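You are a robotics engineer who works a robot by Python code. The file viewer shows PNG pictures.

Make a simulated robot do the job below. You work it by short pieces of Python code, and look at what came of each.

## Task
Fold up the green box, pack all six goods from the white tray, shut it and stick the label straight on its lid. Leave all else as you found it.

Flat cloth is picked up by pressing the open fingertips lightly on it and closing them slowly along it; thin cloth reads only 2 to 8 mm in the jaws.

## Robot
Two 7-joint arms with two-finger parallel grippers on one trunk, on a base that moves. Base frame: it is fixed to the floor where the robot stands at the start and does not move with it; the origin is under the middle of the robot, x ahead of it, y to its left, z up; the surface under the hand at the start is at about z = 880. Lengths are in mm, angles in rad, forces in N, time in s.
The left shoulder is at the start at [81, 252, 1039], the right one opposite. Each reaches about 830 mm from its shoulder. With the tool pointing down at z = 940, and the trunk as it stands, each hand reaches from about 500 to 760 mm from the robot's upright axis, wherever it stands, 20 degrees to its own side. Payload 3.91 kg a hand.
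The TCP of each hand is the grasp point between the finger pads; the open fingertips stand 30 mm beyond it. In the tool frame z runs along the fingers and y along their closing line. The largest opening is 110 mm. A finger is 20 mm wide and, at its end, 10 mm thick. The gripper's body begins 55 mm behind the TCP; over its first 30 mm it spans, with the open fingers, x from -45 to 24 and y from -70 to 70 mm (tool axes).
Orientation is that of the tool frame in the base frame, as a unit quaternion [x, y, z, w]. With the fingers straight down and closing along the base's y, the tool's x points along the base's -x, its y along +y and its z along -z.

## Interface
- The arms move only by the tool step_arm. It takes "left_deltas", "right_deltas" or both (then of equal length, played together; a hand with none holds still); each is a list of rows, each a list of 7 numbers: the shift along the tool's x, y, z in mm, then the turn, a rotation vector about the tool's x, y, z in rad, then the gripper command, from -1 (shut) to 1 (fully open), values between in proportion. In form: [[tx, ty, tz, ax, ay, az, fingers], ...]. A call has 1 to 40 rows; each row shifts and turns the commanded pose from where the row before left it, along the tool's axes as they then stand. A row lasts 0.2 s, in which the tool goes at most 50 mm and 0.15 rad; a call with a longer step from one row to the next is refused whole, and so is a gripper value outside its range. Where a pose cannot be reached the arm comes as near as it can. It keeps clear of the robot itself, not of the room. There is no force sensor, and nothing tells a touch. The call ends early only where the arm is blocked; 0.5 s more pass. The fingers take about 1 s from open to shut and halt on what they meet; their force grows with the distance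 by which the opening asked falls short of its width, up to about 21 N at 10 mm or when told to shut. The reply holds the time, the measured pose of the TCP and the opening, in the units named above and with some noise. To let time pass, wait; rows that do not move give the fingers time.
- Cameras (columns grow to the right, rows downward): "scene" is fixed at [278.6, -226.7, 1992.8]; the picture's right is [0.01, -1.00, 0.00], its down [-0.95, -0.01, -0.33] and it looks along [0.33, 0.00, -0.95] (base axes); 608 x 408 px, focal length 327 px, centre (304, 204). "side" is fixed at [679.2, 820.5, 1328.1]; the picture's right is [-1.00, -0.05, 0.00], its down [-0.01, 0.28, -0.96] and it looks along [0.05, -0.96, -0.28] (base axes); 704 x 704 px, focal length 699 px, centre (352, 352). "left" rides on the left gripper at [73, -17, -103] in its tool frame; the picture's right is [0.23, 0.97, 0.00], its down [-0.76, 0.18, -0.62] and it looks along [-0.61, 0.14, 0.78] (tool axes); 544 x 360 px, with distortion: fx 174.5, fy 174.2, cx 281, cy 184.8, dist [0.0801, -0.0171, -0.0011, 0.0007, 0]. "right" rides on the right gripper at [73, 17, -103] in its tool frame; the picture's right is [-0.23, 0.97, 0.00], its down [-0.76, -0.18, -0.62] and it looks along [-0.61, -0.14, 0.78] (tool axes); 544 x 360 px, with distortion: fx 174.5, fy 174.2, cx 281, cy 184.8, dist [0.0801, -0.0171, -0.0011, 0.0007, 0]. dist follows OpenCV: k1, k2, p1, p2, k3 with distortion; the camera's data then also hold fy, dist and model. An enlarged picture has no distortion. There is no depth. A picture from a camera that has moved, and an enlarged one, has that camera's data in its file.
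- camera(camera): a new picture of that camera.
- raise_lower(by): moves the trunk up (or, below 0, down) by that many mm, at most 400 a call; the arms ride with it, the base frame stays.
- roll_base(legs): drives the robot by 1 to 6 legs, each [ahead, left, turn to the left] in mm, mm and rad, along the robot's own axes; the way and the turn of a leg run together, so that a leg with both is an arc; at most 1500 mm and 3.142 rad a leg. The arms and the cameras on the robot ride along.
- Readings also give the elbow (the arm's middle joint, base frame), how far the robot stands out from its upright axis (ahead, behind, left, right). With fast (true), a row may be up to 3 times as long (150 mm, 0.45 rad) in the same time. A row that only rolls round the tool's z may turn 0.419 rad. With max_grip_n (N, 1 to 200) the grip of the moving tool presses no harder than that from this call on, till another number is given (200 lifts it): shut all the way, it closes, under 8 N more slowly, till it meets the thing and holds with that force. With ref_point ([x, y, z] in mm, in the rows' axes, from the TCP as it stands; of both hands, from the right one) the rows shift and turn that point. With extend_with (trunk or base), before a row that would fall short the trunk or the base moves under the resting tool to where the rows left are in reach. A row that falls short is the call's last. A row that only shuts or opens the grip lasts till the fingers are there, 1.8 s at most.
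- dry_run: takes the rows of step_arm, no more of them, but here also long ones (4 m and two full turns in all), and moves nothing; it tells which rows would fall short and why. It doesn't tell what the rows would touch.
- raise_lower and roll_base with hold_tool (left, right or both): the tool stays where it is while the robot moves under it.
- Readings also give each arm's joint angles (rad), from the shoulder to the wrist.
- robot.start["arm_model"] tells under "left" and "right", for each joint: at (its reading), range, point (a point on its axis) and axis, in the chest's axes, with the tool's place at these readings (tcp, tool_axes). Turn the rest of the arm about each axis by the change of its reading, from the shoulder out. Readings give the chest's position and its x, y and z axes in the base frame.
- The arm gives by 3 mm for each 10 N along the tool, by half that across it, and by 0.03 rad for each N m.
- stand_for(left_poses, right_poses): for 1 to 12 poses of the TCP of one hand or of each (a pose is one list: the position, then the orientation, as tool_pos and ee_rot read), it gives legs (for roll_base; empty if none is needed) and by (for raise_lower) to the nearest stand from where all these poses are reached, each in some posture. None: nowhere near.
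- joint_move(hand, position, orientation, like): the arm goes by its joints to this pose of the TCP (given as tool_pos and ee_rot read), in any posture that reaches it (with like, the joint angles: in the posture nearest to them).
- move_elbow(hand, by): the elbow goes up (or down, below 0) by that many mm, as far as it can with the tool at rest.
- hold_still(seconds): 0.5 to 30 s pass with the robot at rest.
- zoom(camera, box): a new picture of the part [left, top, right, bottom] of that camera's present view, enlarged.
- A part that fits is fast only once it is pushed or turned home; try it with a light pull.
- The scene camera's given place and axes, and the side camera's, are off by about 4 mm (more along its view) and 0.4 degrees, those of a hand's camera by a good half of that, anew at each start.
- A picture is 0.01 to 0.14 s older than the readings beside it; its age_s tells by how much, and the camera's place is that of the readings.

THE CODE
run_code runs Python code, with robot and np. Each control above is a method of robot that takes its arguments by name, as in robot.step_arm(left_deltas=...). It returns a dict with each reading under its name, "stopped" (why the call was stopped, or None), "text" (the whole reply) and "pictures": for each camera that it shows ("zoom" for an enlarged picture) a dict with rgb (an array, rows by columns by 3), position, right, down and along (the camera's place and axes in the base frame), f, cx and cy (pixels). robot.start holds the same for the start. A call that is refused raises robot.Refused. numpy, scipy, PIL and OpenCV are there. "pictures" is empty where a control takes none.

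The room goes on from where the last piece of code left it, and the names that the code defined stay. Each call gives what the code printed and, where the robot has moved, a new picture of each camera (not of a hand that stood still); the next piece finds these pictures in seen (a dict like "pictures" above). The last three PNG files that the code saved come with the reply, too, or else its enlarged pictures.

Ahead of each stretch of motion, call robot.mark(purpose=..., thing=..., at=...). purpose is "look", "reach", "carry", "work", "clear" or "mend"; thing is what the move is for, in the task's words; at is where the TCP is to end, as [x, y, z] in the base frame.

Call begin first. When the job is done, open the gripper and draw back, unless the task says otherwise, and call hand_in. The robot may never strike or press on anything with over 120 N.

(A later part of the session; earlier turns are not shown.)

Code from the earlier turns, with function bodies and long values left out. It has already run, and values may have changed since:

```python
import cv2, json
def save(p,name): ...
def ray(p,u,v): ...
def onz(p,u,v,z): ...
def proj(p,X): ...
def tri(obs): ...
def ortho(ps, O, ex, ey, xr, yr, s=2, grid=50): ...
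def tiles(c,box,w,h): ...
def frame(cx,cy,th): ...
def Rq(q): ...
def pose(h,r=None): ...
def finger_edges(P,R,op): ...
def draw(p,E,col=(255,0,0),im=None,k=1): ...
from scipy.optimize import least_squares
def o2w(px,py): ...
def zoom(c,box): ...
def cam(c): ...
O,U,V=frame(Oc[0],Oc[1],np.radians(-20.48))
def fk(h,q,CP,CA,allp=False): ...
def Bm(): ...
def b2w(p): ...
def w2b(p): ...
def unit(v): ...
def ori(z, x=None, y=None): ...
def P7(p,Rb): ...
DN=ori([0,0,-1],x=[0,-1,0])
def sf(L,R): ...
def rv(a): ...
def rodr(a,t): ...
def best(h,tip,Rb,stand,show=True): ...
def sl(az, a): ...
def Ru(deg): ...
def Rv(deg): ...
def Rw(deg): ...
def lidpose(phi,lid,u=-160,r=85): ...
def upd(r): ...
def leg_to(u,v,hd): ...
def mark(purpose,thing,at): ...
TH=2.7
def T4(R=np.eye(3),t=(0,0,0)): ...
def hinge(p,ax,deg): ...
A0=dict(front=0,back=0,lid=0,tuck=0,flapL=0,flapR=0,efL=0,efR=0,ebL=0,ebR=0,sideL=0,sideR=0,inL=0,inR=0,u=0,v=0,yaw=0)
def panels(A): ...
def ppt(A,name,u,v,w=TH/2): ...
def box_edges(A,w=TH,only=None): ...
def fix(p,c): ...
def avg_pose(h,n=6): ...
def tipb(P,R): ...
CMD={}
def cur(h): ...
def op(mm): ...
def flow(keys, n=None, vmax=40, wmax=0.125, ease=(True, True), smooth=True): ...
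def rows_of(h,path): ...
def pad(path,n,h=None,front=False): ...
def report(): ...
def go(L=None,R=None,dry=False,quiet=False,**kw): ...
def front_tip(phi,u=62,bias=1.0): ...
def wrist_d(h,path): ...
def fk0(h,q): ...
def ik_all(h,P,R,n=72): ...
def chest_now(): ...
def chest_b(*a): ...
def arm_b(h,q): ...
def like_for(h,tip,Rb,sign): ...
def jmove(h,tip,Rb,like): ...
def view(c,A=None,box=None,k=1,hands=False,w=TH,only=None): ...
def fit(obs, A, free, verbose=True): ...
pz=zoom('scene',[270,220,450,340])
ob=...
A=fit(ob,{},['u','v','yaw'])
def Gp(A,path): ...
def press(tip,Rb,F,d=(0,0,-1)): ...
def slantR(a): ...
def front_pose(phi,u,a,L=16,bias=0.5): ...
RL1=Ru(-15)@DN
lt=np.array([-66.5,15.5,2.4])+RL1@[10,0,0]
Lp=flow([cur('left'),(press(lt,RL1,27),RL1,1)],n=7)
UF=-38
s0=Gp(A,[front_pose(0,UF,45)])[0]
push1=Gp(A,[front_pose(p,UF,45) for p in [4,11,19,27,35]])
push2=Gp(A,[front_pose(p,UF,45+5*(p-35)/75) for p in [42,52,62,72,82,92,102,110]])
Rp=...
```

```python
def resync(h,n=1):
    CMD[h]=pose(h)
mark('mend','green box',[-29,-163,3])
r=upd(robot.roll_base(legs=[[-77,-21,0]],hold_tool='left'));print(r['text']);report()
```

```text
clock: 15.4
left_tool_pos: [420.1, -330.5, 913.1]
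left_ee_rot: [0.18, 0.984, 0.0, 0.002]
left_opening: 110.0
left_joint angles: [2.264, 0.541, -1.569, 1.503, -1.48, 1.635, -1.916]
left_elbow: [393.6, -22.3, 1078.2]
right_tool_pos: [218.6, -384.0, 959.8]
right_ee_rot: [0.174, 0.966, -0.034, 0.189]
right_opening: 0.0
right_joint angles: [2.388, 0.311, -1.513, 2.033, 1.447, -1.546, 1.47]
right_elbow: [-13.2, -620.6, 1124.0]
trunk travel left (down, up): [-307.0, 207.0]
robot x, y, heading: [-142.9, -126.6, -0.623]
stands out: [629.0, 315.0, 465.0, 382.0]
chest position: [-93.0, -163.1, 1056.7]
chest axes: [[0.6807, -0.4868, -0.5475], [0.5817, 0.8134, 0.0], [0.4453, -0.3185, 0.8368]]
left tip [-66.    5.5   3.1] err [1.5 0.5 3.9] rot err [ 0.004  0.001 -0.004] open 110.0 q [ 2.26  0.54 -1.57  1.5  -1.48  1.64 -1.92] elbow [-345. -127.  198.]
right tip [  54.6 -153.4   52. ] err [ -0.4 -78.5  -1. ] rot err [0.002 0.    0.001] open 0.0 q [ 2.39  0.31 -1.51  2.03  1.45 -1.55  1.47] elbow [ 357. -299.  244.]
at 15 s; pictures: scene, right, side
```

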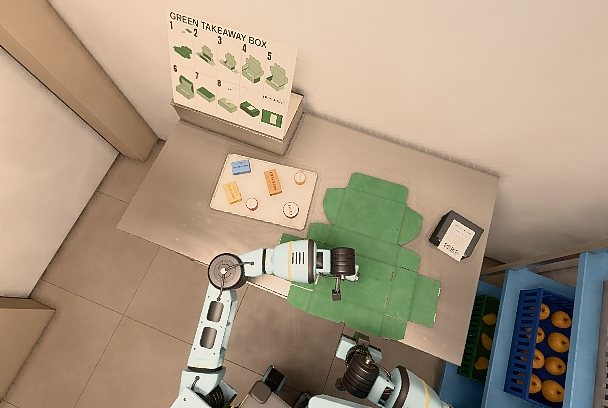

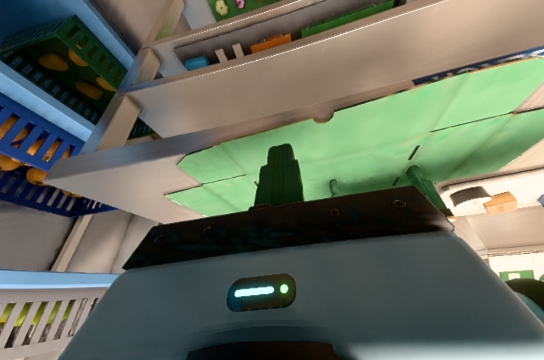

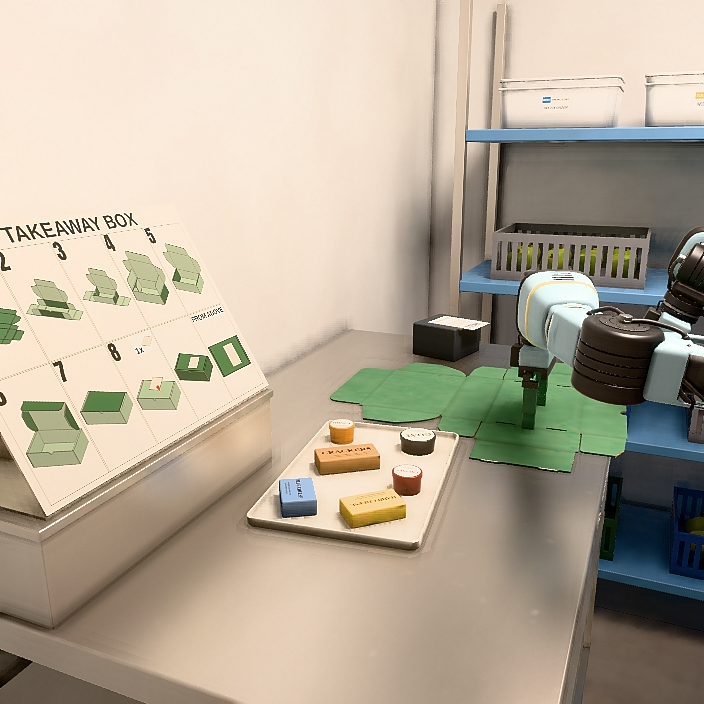

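```python
resync('right');resync('left')
CMD['left']=(CMD['left'][0]+[0,0,-1.5],CMD['left'][1])
lt=np.array([-66,15.5,2.8])+RL1@[10,0,0]
lt=np.array([-66,15.5,2.8])+RL1[:,0]*10
print(lt)
Lp=flow([cur('left'),(press(lt,RL1,27),RL1,1)],n=7)
Rp=flow([cur('right'),(s0[0]+[25,-20,28],Rw(3.4)@slantR(36),-1),(s0[0]+[3,-15,1],s0[1],-1),(s0[0]+[0,-1,-2],s0[1],-1)],vmax=26,wmax=0.11)
for t,R,g in Rp: print(t.round(0),(t-10*R[:,0]).round(0),(t-220*R[:,2]).round(0))
t=go(Lp,Rp+push1+push2,dry=True)
if 'every row' in t:
    mark('work','green box',push1[-1][0]-30*push1[-1][1][:,2])
    go(Lp,Rp+push1)
    save(view('side',{**A,'front':35},[500,350,650,500]),'a.png')
    save(view('right',{**A,'front':35},k=2.5),'b.png')
```

```text
[-66.      5.841   5.388]
[  47. -155.   48.] [  47. -146.   52.] [  48. -244.  249.]
[  32. -159.   39.] [  32. -150.   43.] [  34. -259.  234.]
[  13. -161.   25.] [  13. -152.   30.] [  18. -276.  212.]
[  -4. -161.    9.] [  -4. -153.   15.] [   4. -291.  187.]
[ -20. -159.  -10.] [ -20. -152.   -3.] [ -11. -306.  154.]
[ -27. -153.  -19.] [ -27. -146.  -12.] [ -18. -308.  137.]
[ -29. -142.  -20.] [ -29. -135.  -13.] [ -19. -298.  135.]
left 20 rows, max 1.7 0.051
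right 20 rows, max 26.7 0.102
every row is in reach
["left joints allow a turn about the tool's z of: [0.873, -5.236]", "right joints allow a turn about the tool's z of: [1.745, -5.061]"]
left tip [-65.8   6.    5.3] err [0.2 1.1 7.7] rot err [ 0.003 -0.002  0.001] open 110.0 q [ 2.24  0.45 -1.55  1.21 -1.3   1.78 -2.08] elbow [-314. -118.  191.]
right tip [ -29.4 -131.1   23.7] err [-0.1 -2.4 -0.3] rot err [-0.007 -0.001 -0.002] open 0.0 q [ 2.36  0.07 -1.67  2.09  0.93 -1.52  1.77] elbow [ 287. -266.  230.]
at 18 s; pictures: scene, right, left, side, a.png, b.png
```

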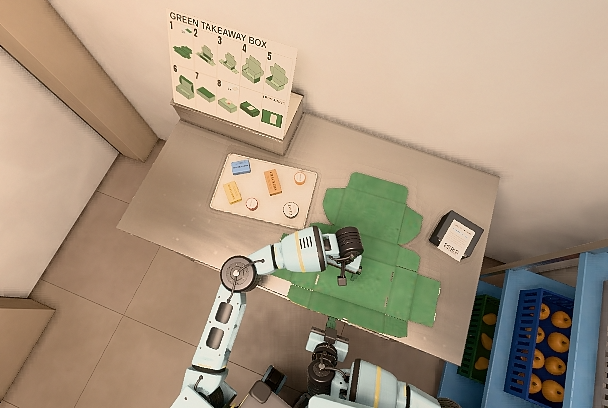

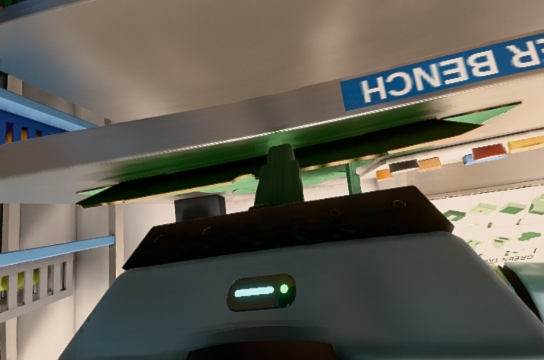

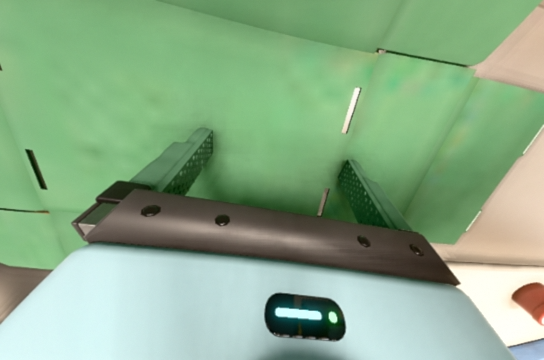

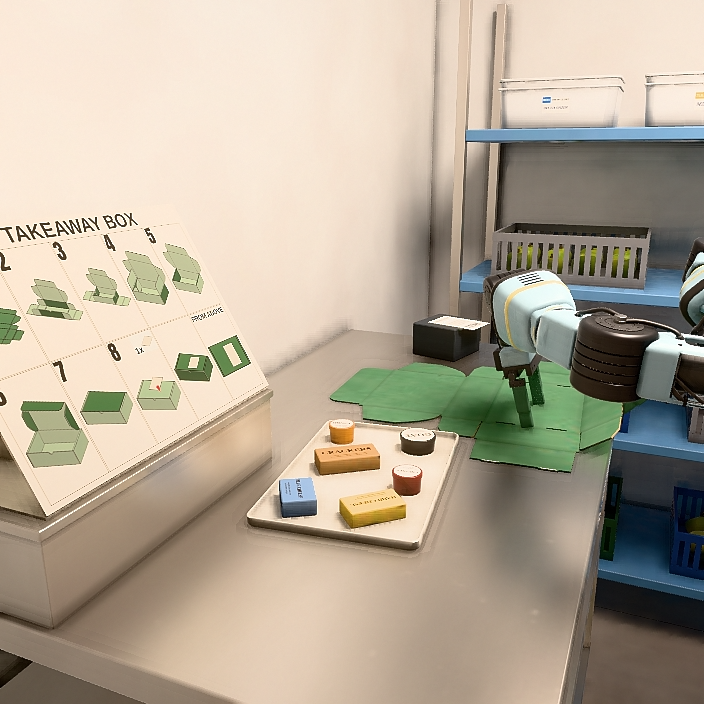

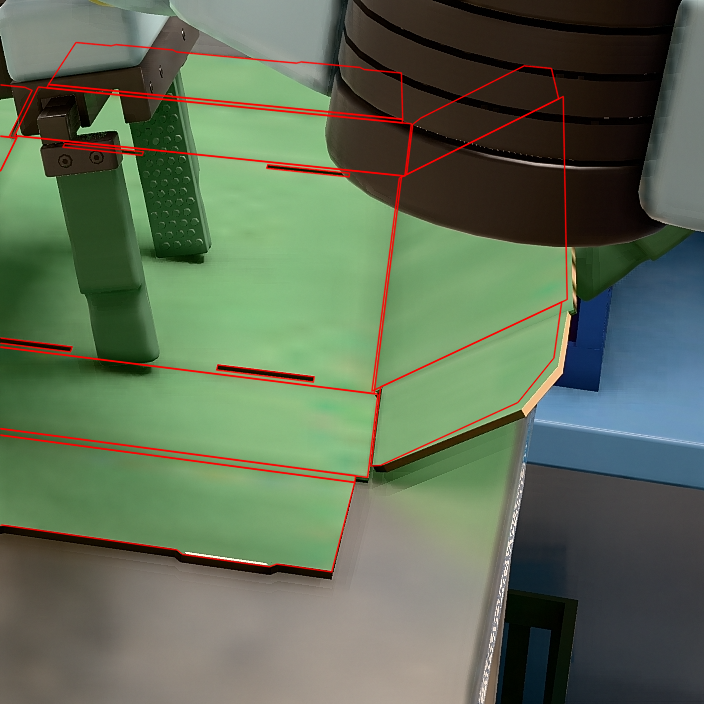

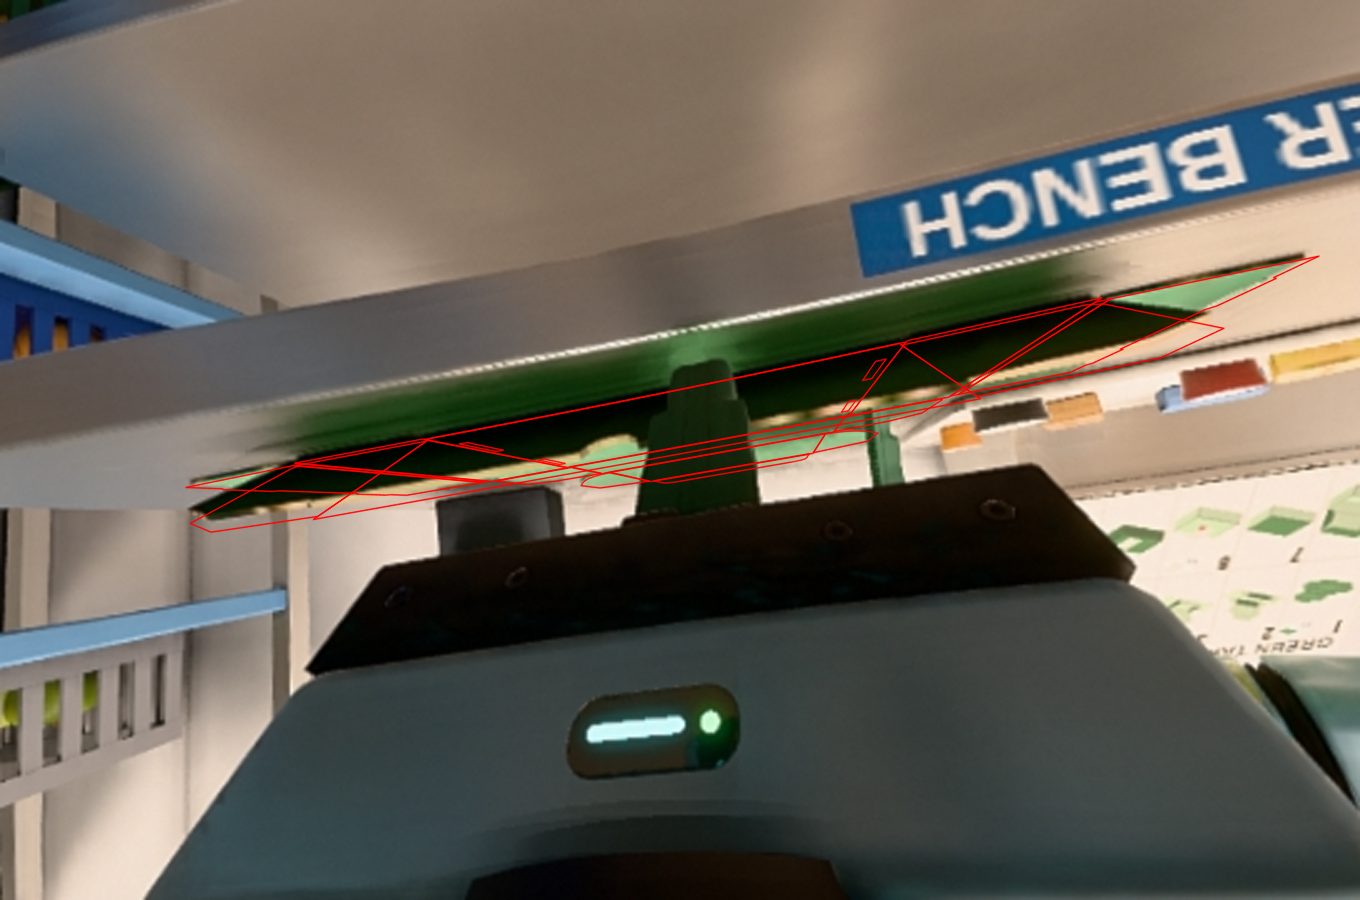

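```python
mark('work','green box',push2[-1][0]-30*push2[-1][1][:,2])
go([cur('left')],push2)
save(view('side',{**A,'front':110},[500,350,650,500]),'a.png')
save(view('right',{**A,'front':110},k=2.5),'b.png')
```

```text
["left joints allow a turn about the tool's z of: [0.873, -5.236]", "right joints allow a turn about the tool's z of: [2.443, -5.061]"]
left tip [-65.9   5.9   5.3] err [0.1 1.1 7.7] rot err [0.005 0.001 0.001] open 110.0 q [ 2.23  0.45 -1.55  1.21 -1.3   1.78 -2.08] elbow [-314. -122.  191.]
right tip [-32.8 -60.1  50.1] err [0.6 0.  1.9] rot err [-0.002 -0.001  0.   ] open 0.0 q [ 2.38  0.06 -1.69  1.9   0.87 -1.4   1.64] elbow [ 283. -266.  235.]
at 20 s; pictures: scene, right, side, a.png, b.png
```

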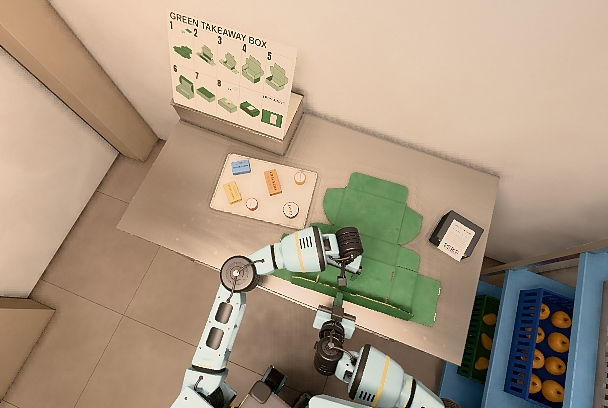

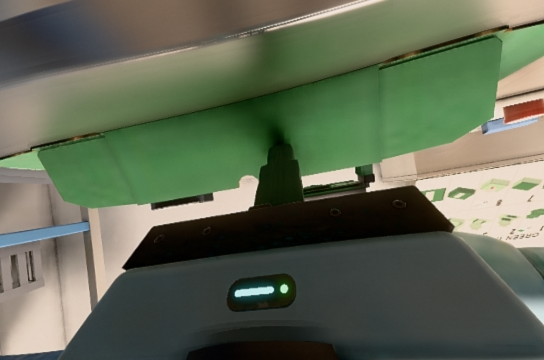

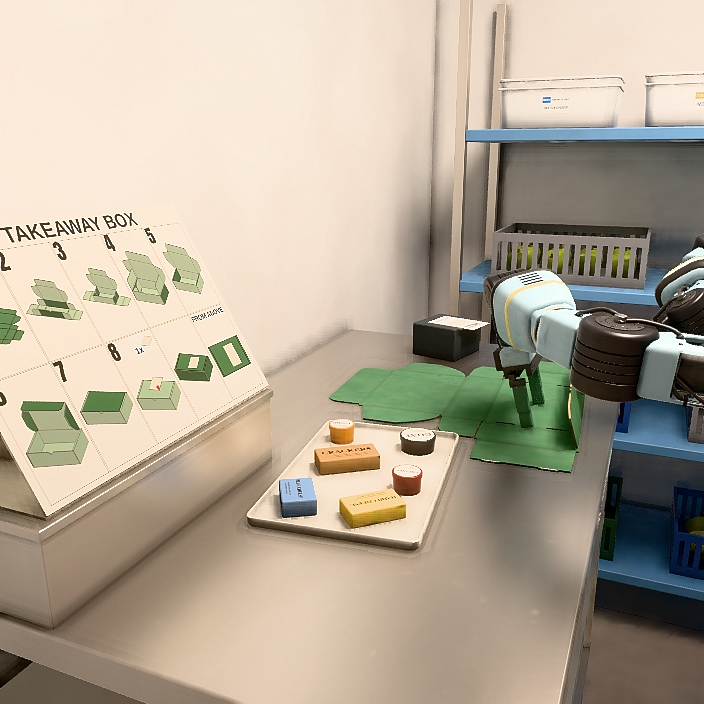

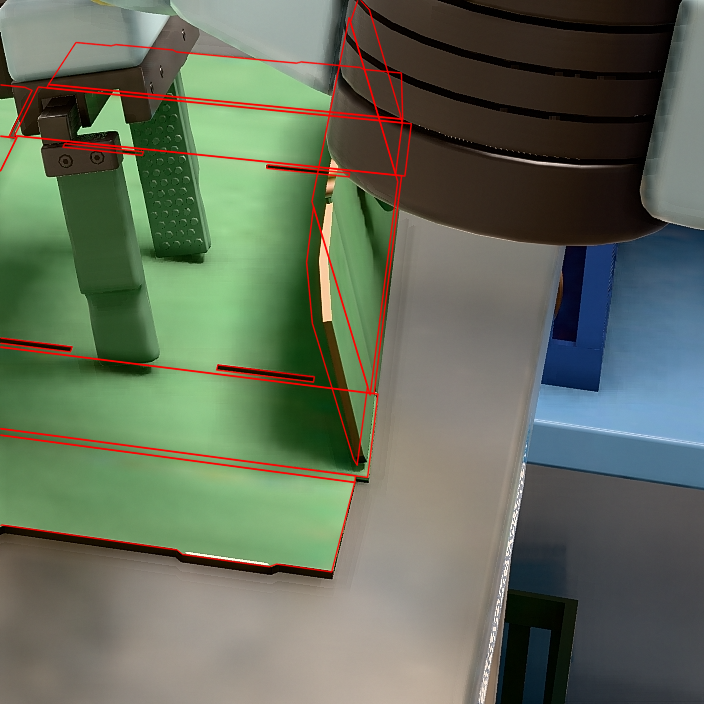

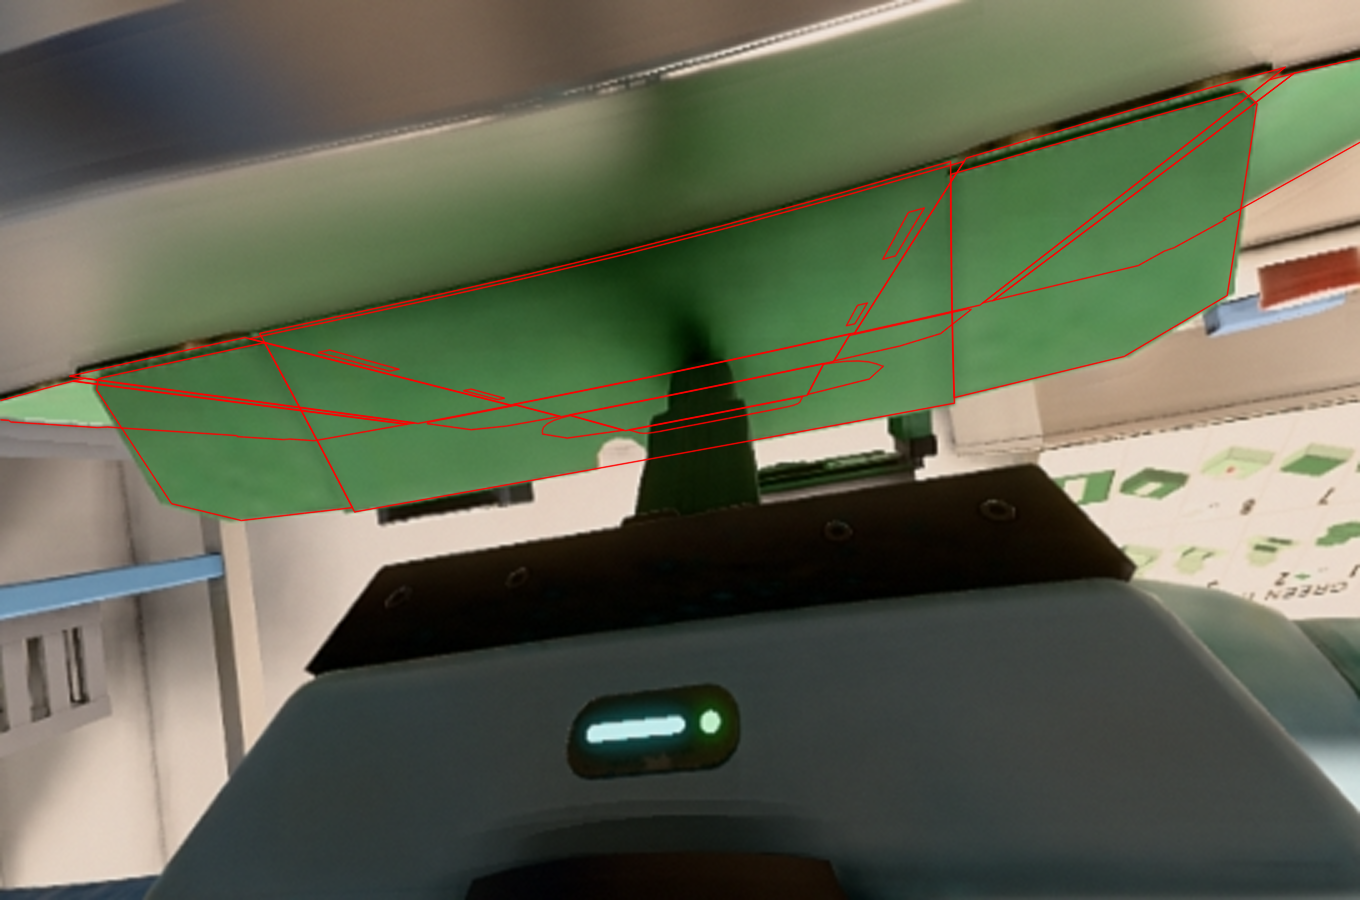

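```python
ps=zoom('side',[500,350,650,500])
B=fit([(ps,323,322,'efL',-195,-134.5,TH),(ps,319,258,'efL',-170,-147,TH)],{**A,'front':108},['front'])
back=Gp(A,[front_pose(p,UF,50) for p in [102,92,82,76]])
mark('work','green box',back[-1][0]-30*back[-1][1][:,2])
go([cur('left')],back)
save(view('side',{**A,'front':90},[500,350,650,500]),'a.png')
save(view('right',{**A,'front':90},k=2.5),'b.png')
```

```text
{'front': 106.4} res [0.6 0.3]
["left joints allow a turn about the tool's z of: [0.873, -5.236]", "right joints allow a turn about the tool's z of: [2.443, -5.061]"]
left tip [-65.9   6.    5.3] err [0.1 1.2 7.7] rot err [0.005 0.001 0.001] open 110.0 q [ 2.23  0.45 -1.55  1.21 -1.3   1.78 -2.08] elbow [-314. -122.  191.]
right tip [-30.3 -92.9  49.8] err [1.1 0.8 0.6] rot err [-0.002 -0.002  0.002] open 0.0 q [ 2.38  0.08 -1.67  2.01  0.87 -1.47  1.71] elbow [ 285. -266.  239.]
at 22 s; pictures: scene, right, side, a.png, b.png
```

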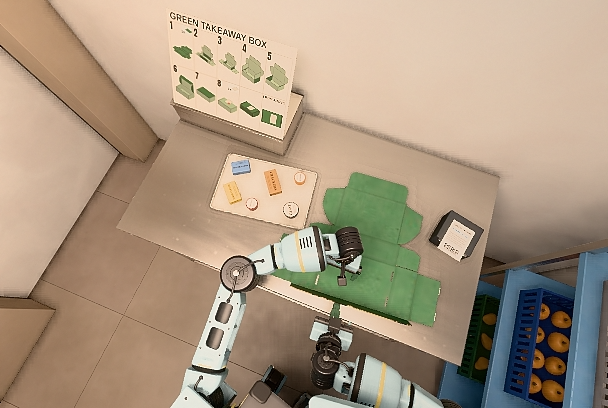

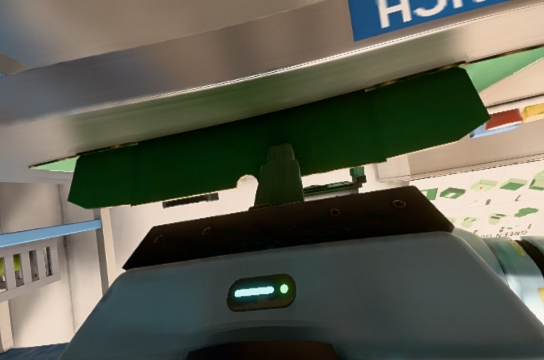

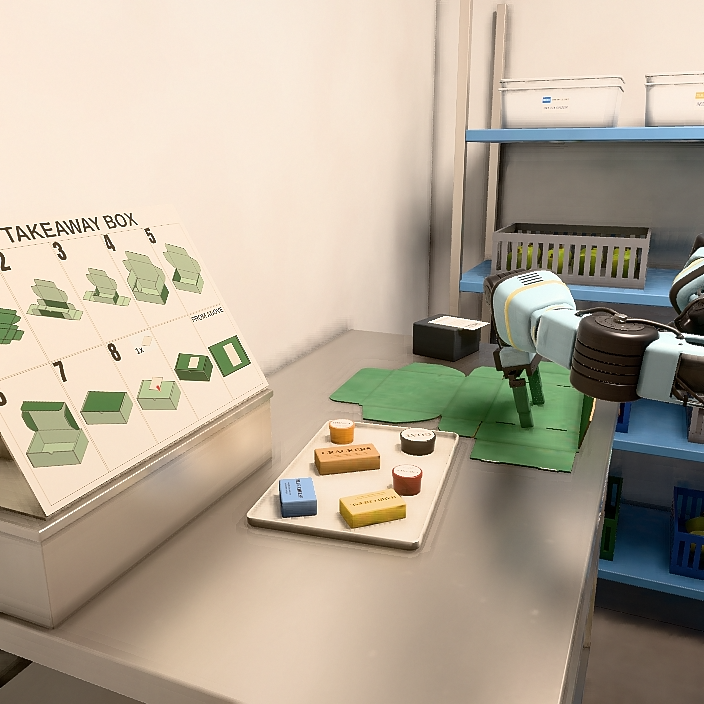

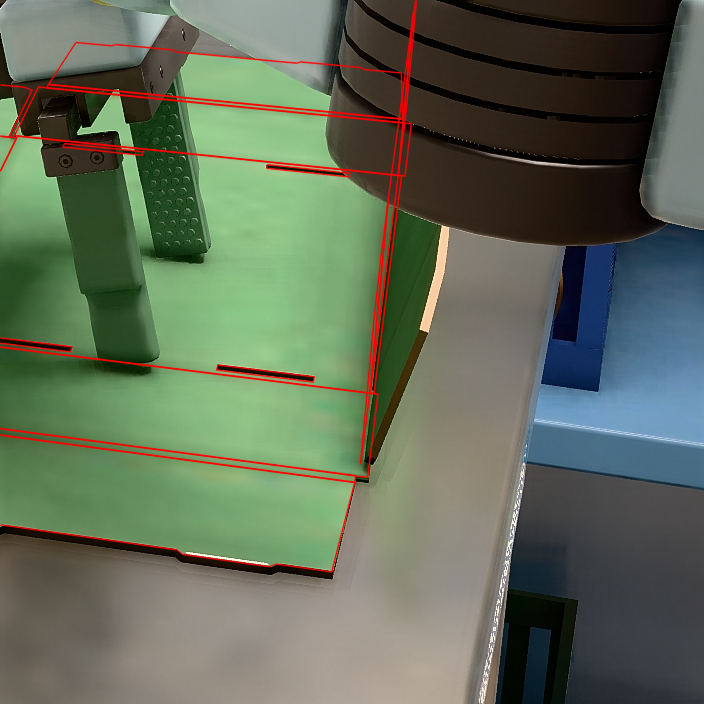

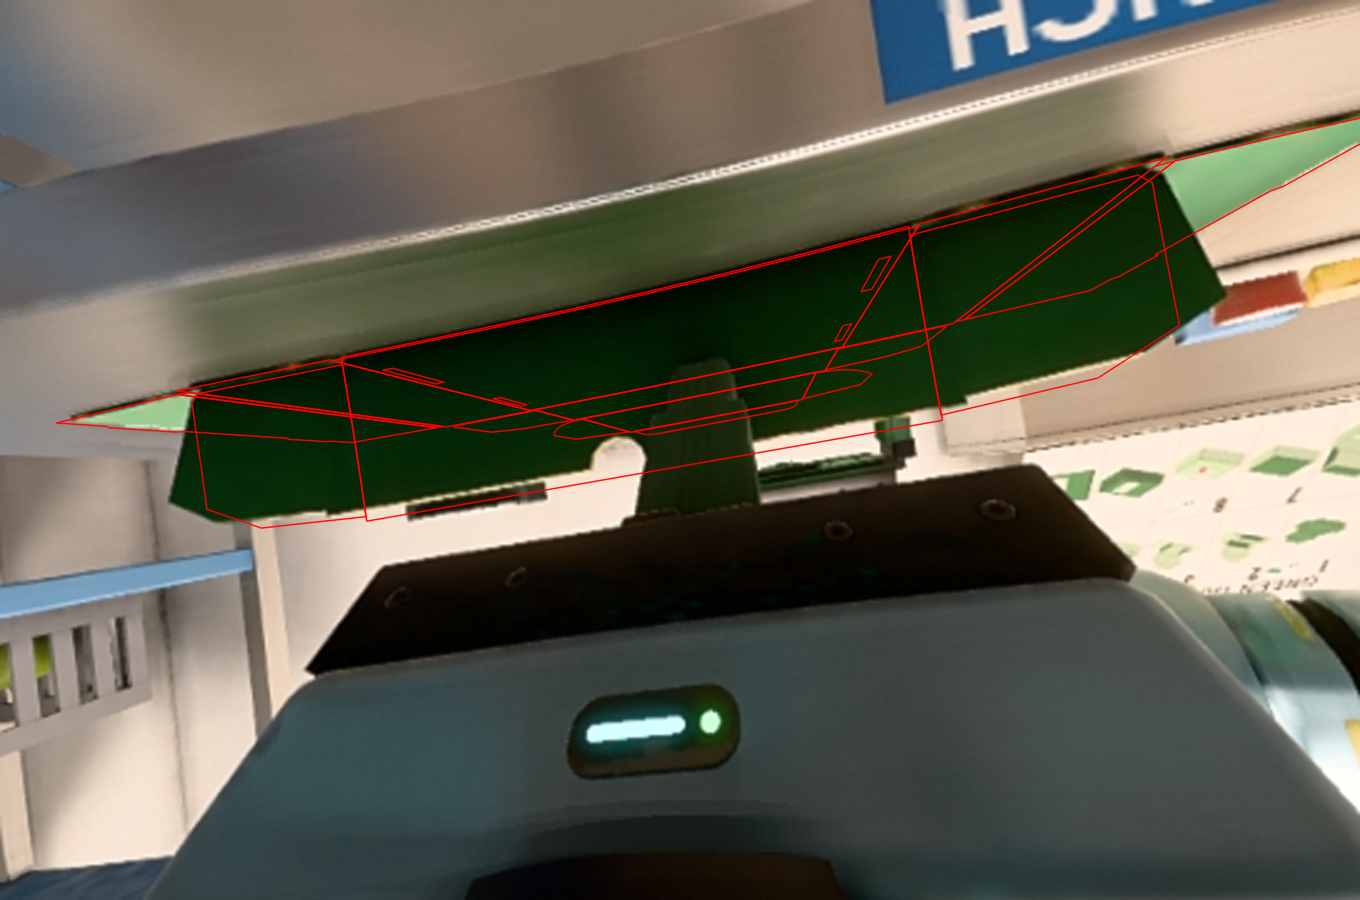

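```python
back=Gp(A,[front_pose(p,UF,50) for p in [66,56,48]])
go([cur('left')],back)
save(view('side',{**A,'front':60},[500,350,650,500]),'a.png')
```

```text
["left joints allow a turn about the tool's z of: [0.873, -5.236]", "right joints allow a turn about the tool's z of: [2.443, -5.061]"]
left tip [-65.9   6.    5.3] err [0.1 1.2 7.7] rot err [0.005 0.001 0.001] open 110.0 q [ 2.23  0.45 -1.55  1.21 -1.3   1.78 -2.08] elbow [-314. -122.  191.]
right tip [ -28.3 -117.3   35.7] err [1.6 0.6 0.2] rot err [-0.002 -0.002  0.002] open 0.0 q [ 2.37  0.07 -1.7   2.09  0.84 -1.52  1.79] elbow [ 285. -263.  233.]
at 23 s; pictures: scene, right, side, a.png
```

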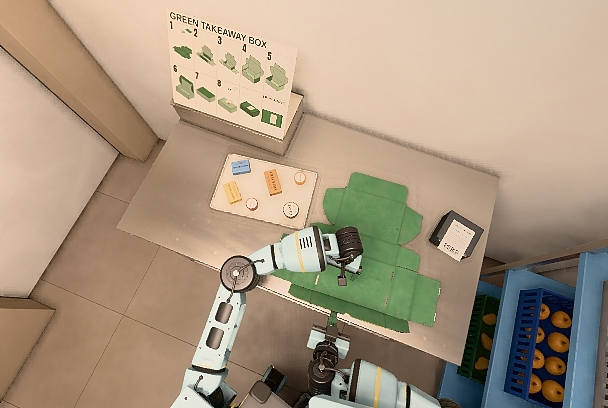

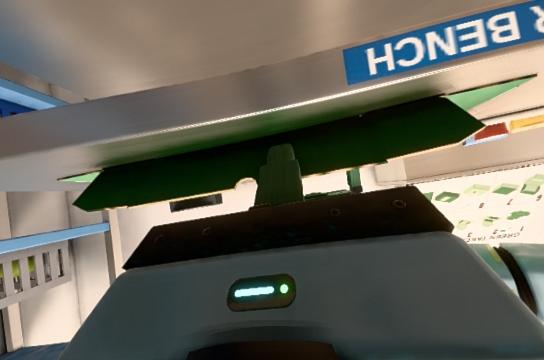

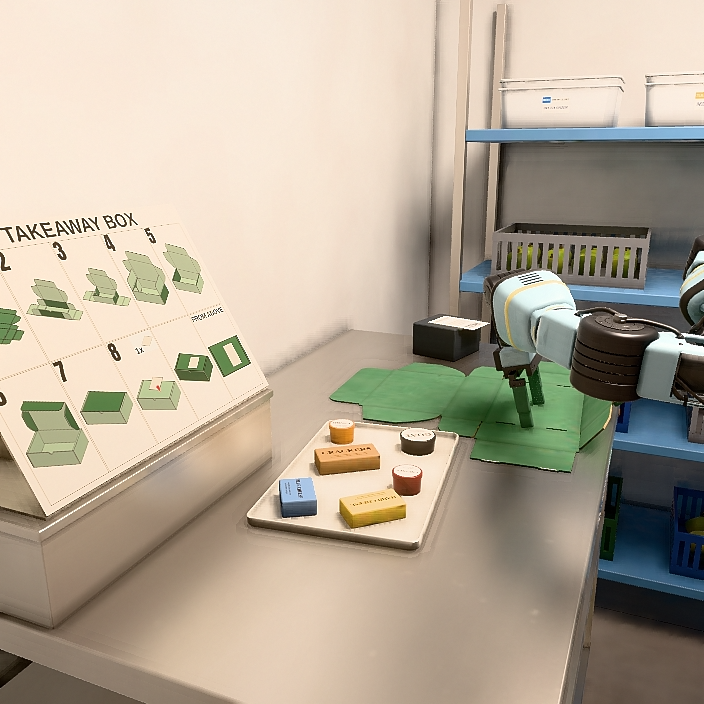

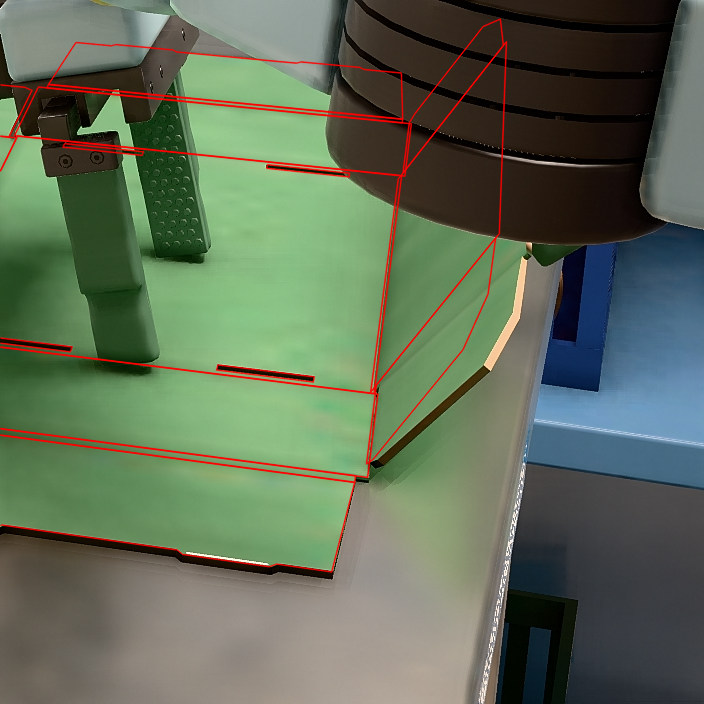

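```python
B=fit([(ps,484,367,'efL',-195,-134.5,TH),(ps,513,314,'efL',-170,-147,TH)],{**A,'front':50},['front'])
def locb(A,X): return Rw(-A['yaw'])@(np.asarray(X)-[A['u'],A['v'],0])
t,R=tipb(*pose('right'));c=locb(A,t-10*R[:,0]);print(c,np.degrees(np.arctan2(c[2]-1.35,-(c[1]+79))), np.hypot(c[2]-1.35,c[1]+79))
save(view('side',None,[580,385,640,445]),'a.png')
save(view('right',B,[200,110,380,230],k=2),'b.png')
```

```text
{'front': 51.1} res [0.6 0.5]
[ -36.366 -117.979   43.317] 47.11388112840739 57.2768335768391
at 23 s; pictures: a.png, b.png
```

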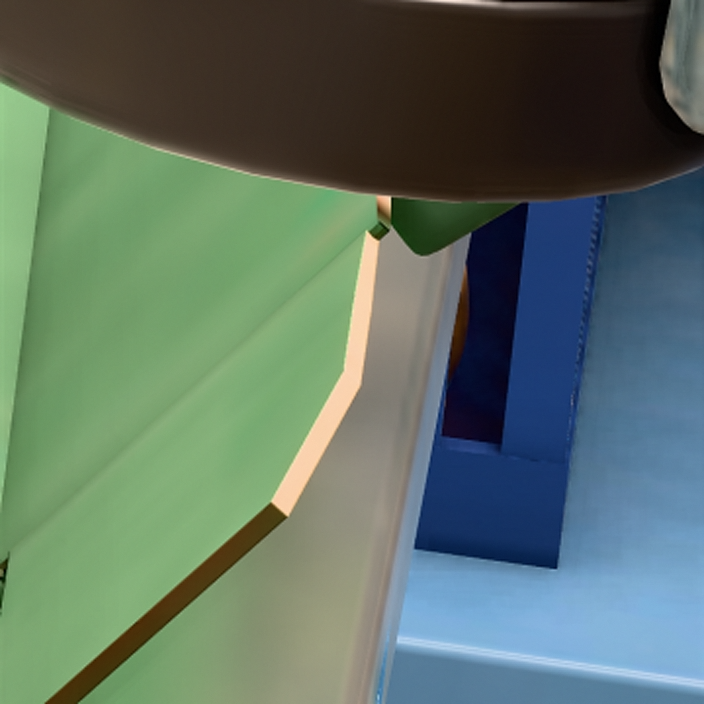

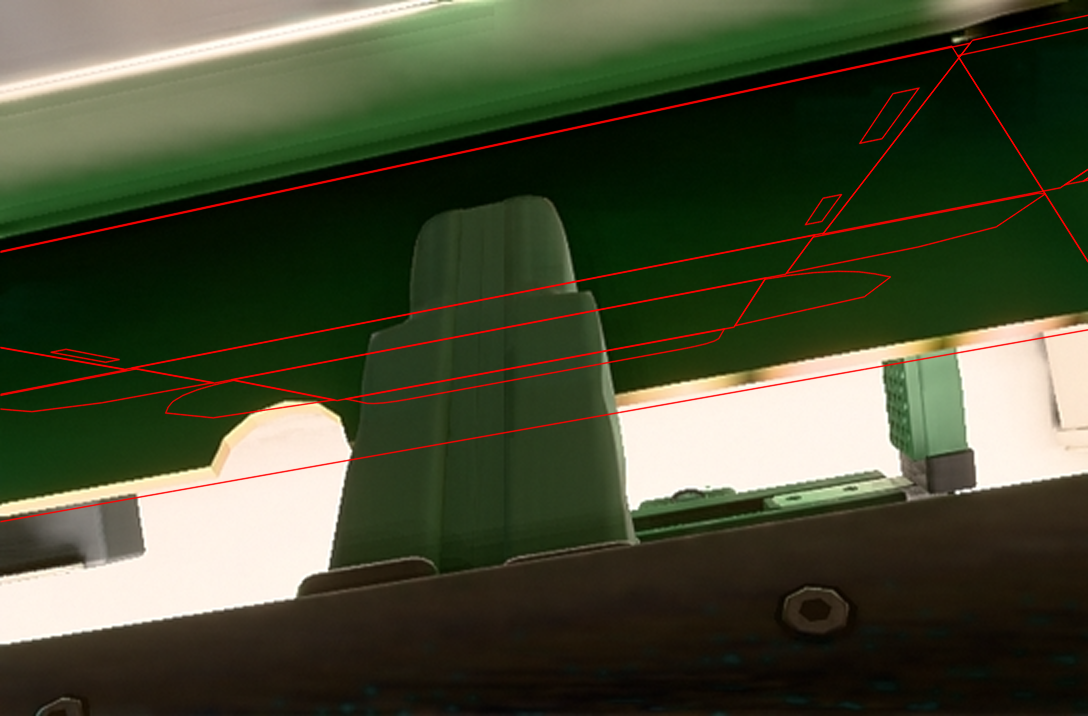

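```python
def front_pose2(phi,u,a,rc):
    f=np.radians(phi);hv=np.array([-79,1.35]);d=np.array([-np.cos(f),np.sin(f)]);nout=np.array([-np.sin(f),-np.cos(f)])
    c=hv+rc*d+(1.35+10*abs(np.sin(f+np.radians(a)))-1.5)*nout
    return np.array([u,c[0],c[1]]),slantR(a),-1
over=Gp(A,[front_pose2(p,UF,a,rc) for p,a,rc in [(56,50,56),(72,50,54),(88,51,52),(104,52,52),(118,54,54),(130,56,57),(139,58,60),(146,58,62)]])
t=go([cur('left')],over,dry=True)
if 'every row' in t:
    mark('work','green box',over[-1][0]-30*over[-1][1][:,2])
    go([cur('left')],over)
    save(view('side',{**A,'front':145},[500,350,650,500]),'a.png')
```

```text
left 8 rows, max 0.0 0.0
right 8 rows, max 16.7 0.035
every row is in reach
["left joints allow a turn about the tool's z of: [0.873, -5.236]", "right joints allow a turn about the tool's z of: [2.443, -2.094]"]
left tip [-66.7   5.8   5.1] err [-0.7  1.   7.5] rot err [0.007 0.001 0.001] open 110.0 q [ 2.23  0.45 -1.55  1.21 -1.3   1.78 -2.08] elbow [-314. -122.  191.]
right tip [-35.7 -27.8  42.7] err [-0.1 -4.8  3.5] rot err [-0.003  0.004  0.008] open 0.0 q [ 2.34  0.04 -1.76  1.84  0.67 -1.34  1.69] elbow [ 276. -261.  225.]
at 25 s; pictures: scene, right, side, a.png
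```

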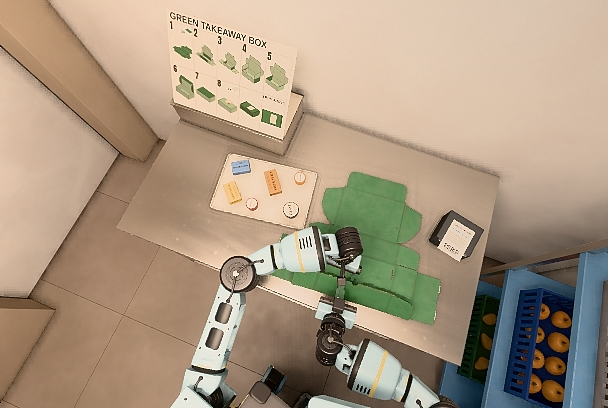

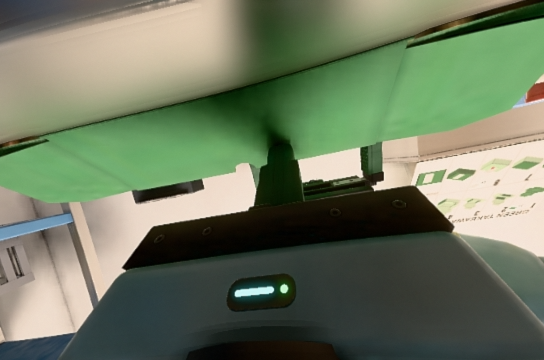

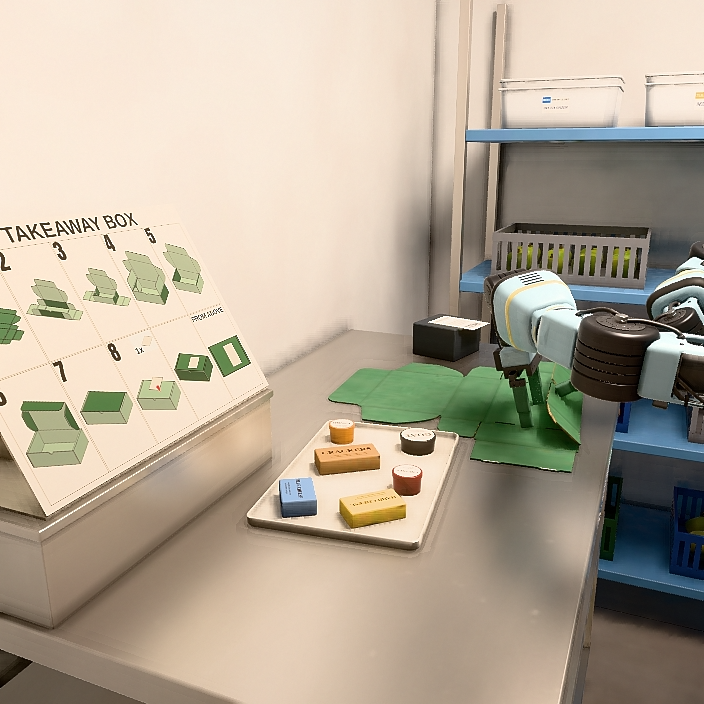

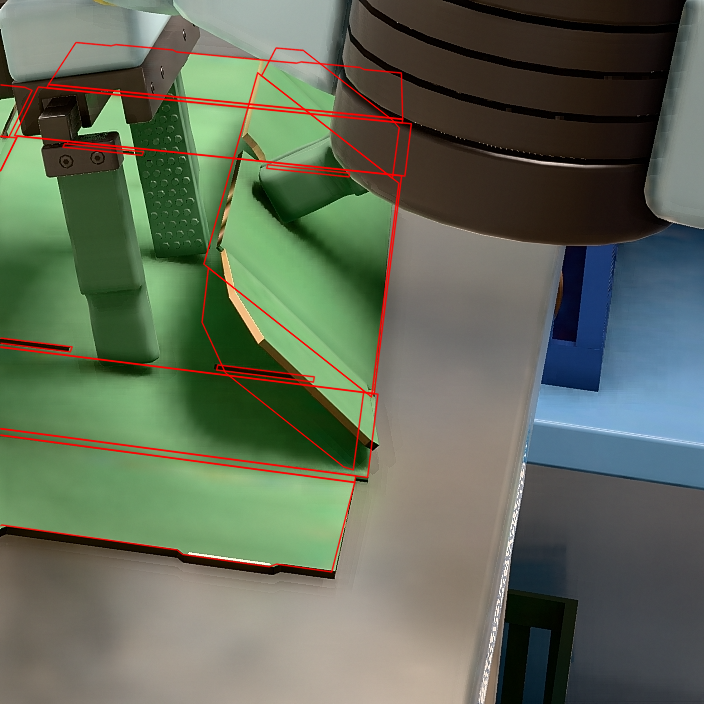

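```python
B=fit([(ps,221,248,'front',-120.5,-152,TH),(ps,258,343,'efL',-195,-134.5,TH),(ps,228,296,'efL',-170,-147,TH),(ps,373,447,'efL',-195,-86,TH)],{**A,'front':140},['front','efL'])
save(view('scene',None,[280,250,430,350],k=2),'b.png')
back=Gp(A,[front_pose2(p,UF,a,rc) for p,a,rc in [(137,58,61),(122,56,59),(106,54,57),(90,52,56),(76,50,56),(64,50,56)]])
mark('clear','green box',back[-1][0]-30*back[-1][1][:,2])
go([cur('left')],back)
save(view('side',{**A,'front':85},[500,350,650,500]),'a.png')
```

```text
{'front': 139.0, 'efL': -7.6} res [1.  0.7 0.8 1.9]
["left joints allow a turn about the tool's z of: [0.873, -5.236]", "right joints allow a turn about the tool's z of: [2.443, -5.061]"]
left tip [-66.5   5.9   5. ] err [-0.5  1.   7.5] rot err [ 0.001 -0.002  0.003] open 110.0 q [ 2.24  0.45 -1.55  1.21 -1.29  1.78 -2.08] elbow [-311. -119.  189.]
right tip [ -29.  -105.4   47.2] err [ 1.7 -0.7 -0.5] rot err [-0.    -0.001  0.   ] open 0.0 q [ 2.4   0.07 -1.68  2.05  0.87 -1.49  1.75] elbow [ 284. -265.  238.]
at 27 s; pictures: scene, right, side, b.png, a.png
```

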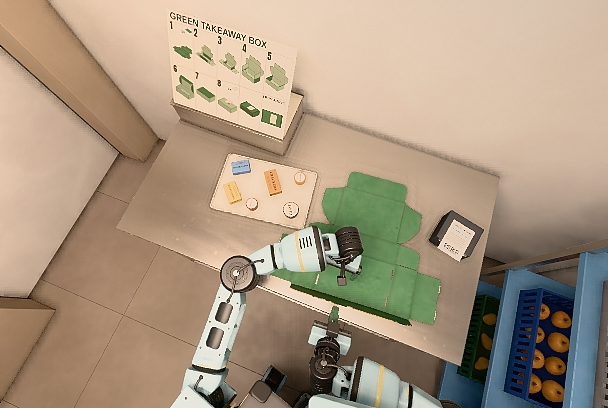

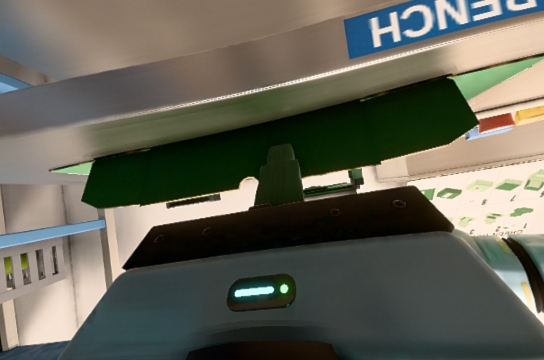

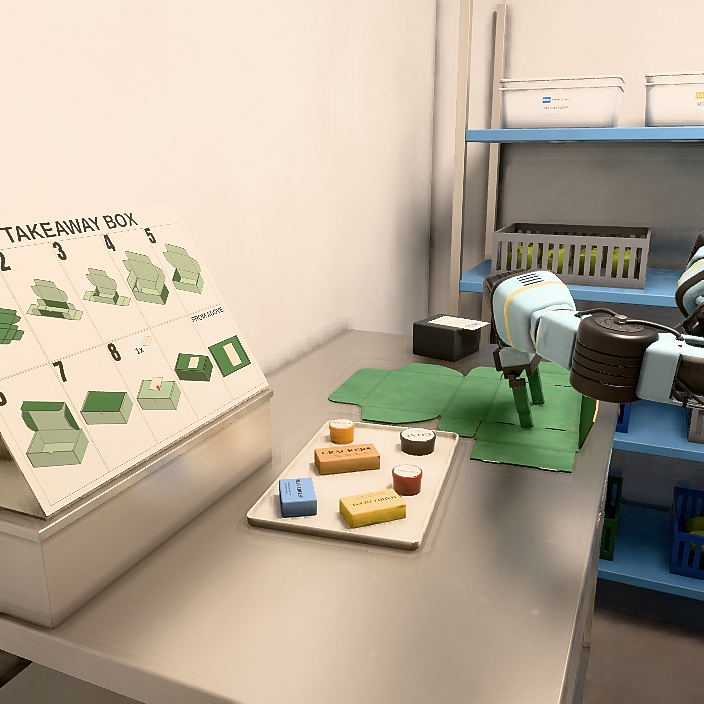

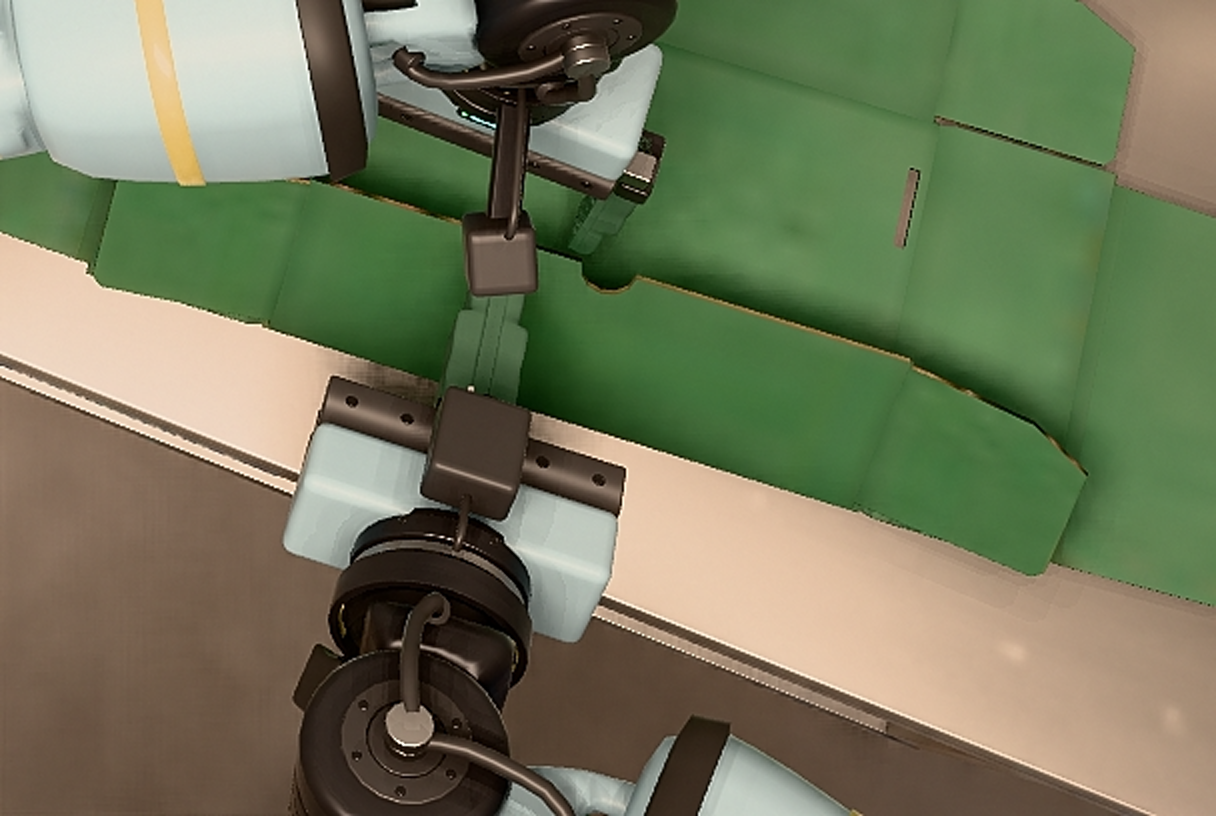

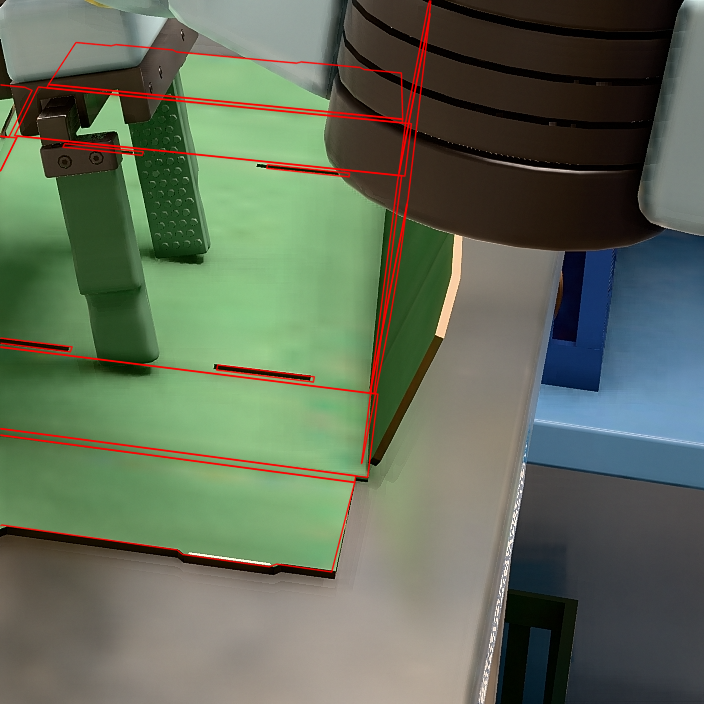

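```python
from scipy import ndimage as ndi
def edgemap(p,lo=25,hi=60):
    g=cv2.GaussianBlur(np.ascontiguousarray(p['rgb']),(0,0),1.2);e=cv2.Canny(g,lo,hi)
    r,gr,b=[g[...,i].astype(int) for i in range(3)]
    near=cv2.dilate(((gr>r+8)&(gr>b+8)).astype(np.uint8),np.ones((7,7),np.uint8))
    return ndi.distance_transform_edt(~((e>0)&(near>0)))
def samples(A,names,w=TH,step=6):
    Pn=panels(A);X=[]
    for n in names:
        M,pts=Pn[n];pts=np.array(pts,float)
        for a,b in zip(pts,np.roll(pts,-1,0)):
            k=max(int(np.linalg.norm(b-a)/step),1)
            q=a+(b-a)*((np.arange(k)+0.5)/k)[:,None];X.append(np.c_[q,np.full(k,w),np.ones(k)]@M.T)
    return O+np.concatenate(X)[:,:3]@Bm().T
def autofit(pics,A,free,names,w=TH,scales=(4,1.5,0.7),verbose=True):
    Ds=[edgemap(p) for p in pics];x=np.array([{**A0,**A}[k] for k in free],float)
    def r(x):
        X=samples({**A,**dict(zip(free,x))},names,w);o=[]
        for p,D in zip(pics,Ds):
            uv=proj(p,X);mm=np.linalg.norm(X-p['position'],axis=1)/p['f']
            o.append(np.minimum(ndi.map_coordinates(D,[uv[:,1],uv[:,0]],order=1,mode='constant',cval=60)*mm,15))
        return np.concatenate(o)
    for s in scales: x=least_squares(r,x,loss='cauchy',f_scale=s,diff_step=None,x_scale=1.0,jac=lambda x:np.stack([(r(x+d)-r(x-d))/0.2 for d in np.eye(len(x))*0.1],1)).x
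    if verbose: print({k:round(float(a),1) for k,a in zip(free,x)},'inliers',(r(x)<0.8).mean().round(2))
    return {**A,**{k:float(a) for k,a in zip(free,x)}}
A={**A,'front':69}
pz=zoom('scene',[265,165,460,345])
A=autofit([pz],A,['u','v','yaw'],['tuck','flapL','flapR','ebR','inR','sideR','slotR1','slotR-1','inL'])
ps=zoom('side',[500,350,650,500])
A=autofit([ps],A,['front'],['efL'])
save(draw(pz,box_edges(A),k=2),'a.png');save(draw(ps,box_edges(A)),'b.png')
```

```text
{'u': -0.3, 'v': 12.3, 'yaw': 4.3} inliers 0.37
{'front': 70.0} inliers 0.47
at 27 s; pictures: a.png, b.png
```

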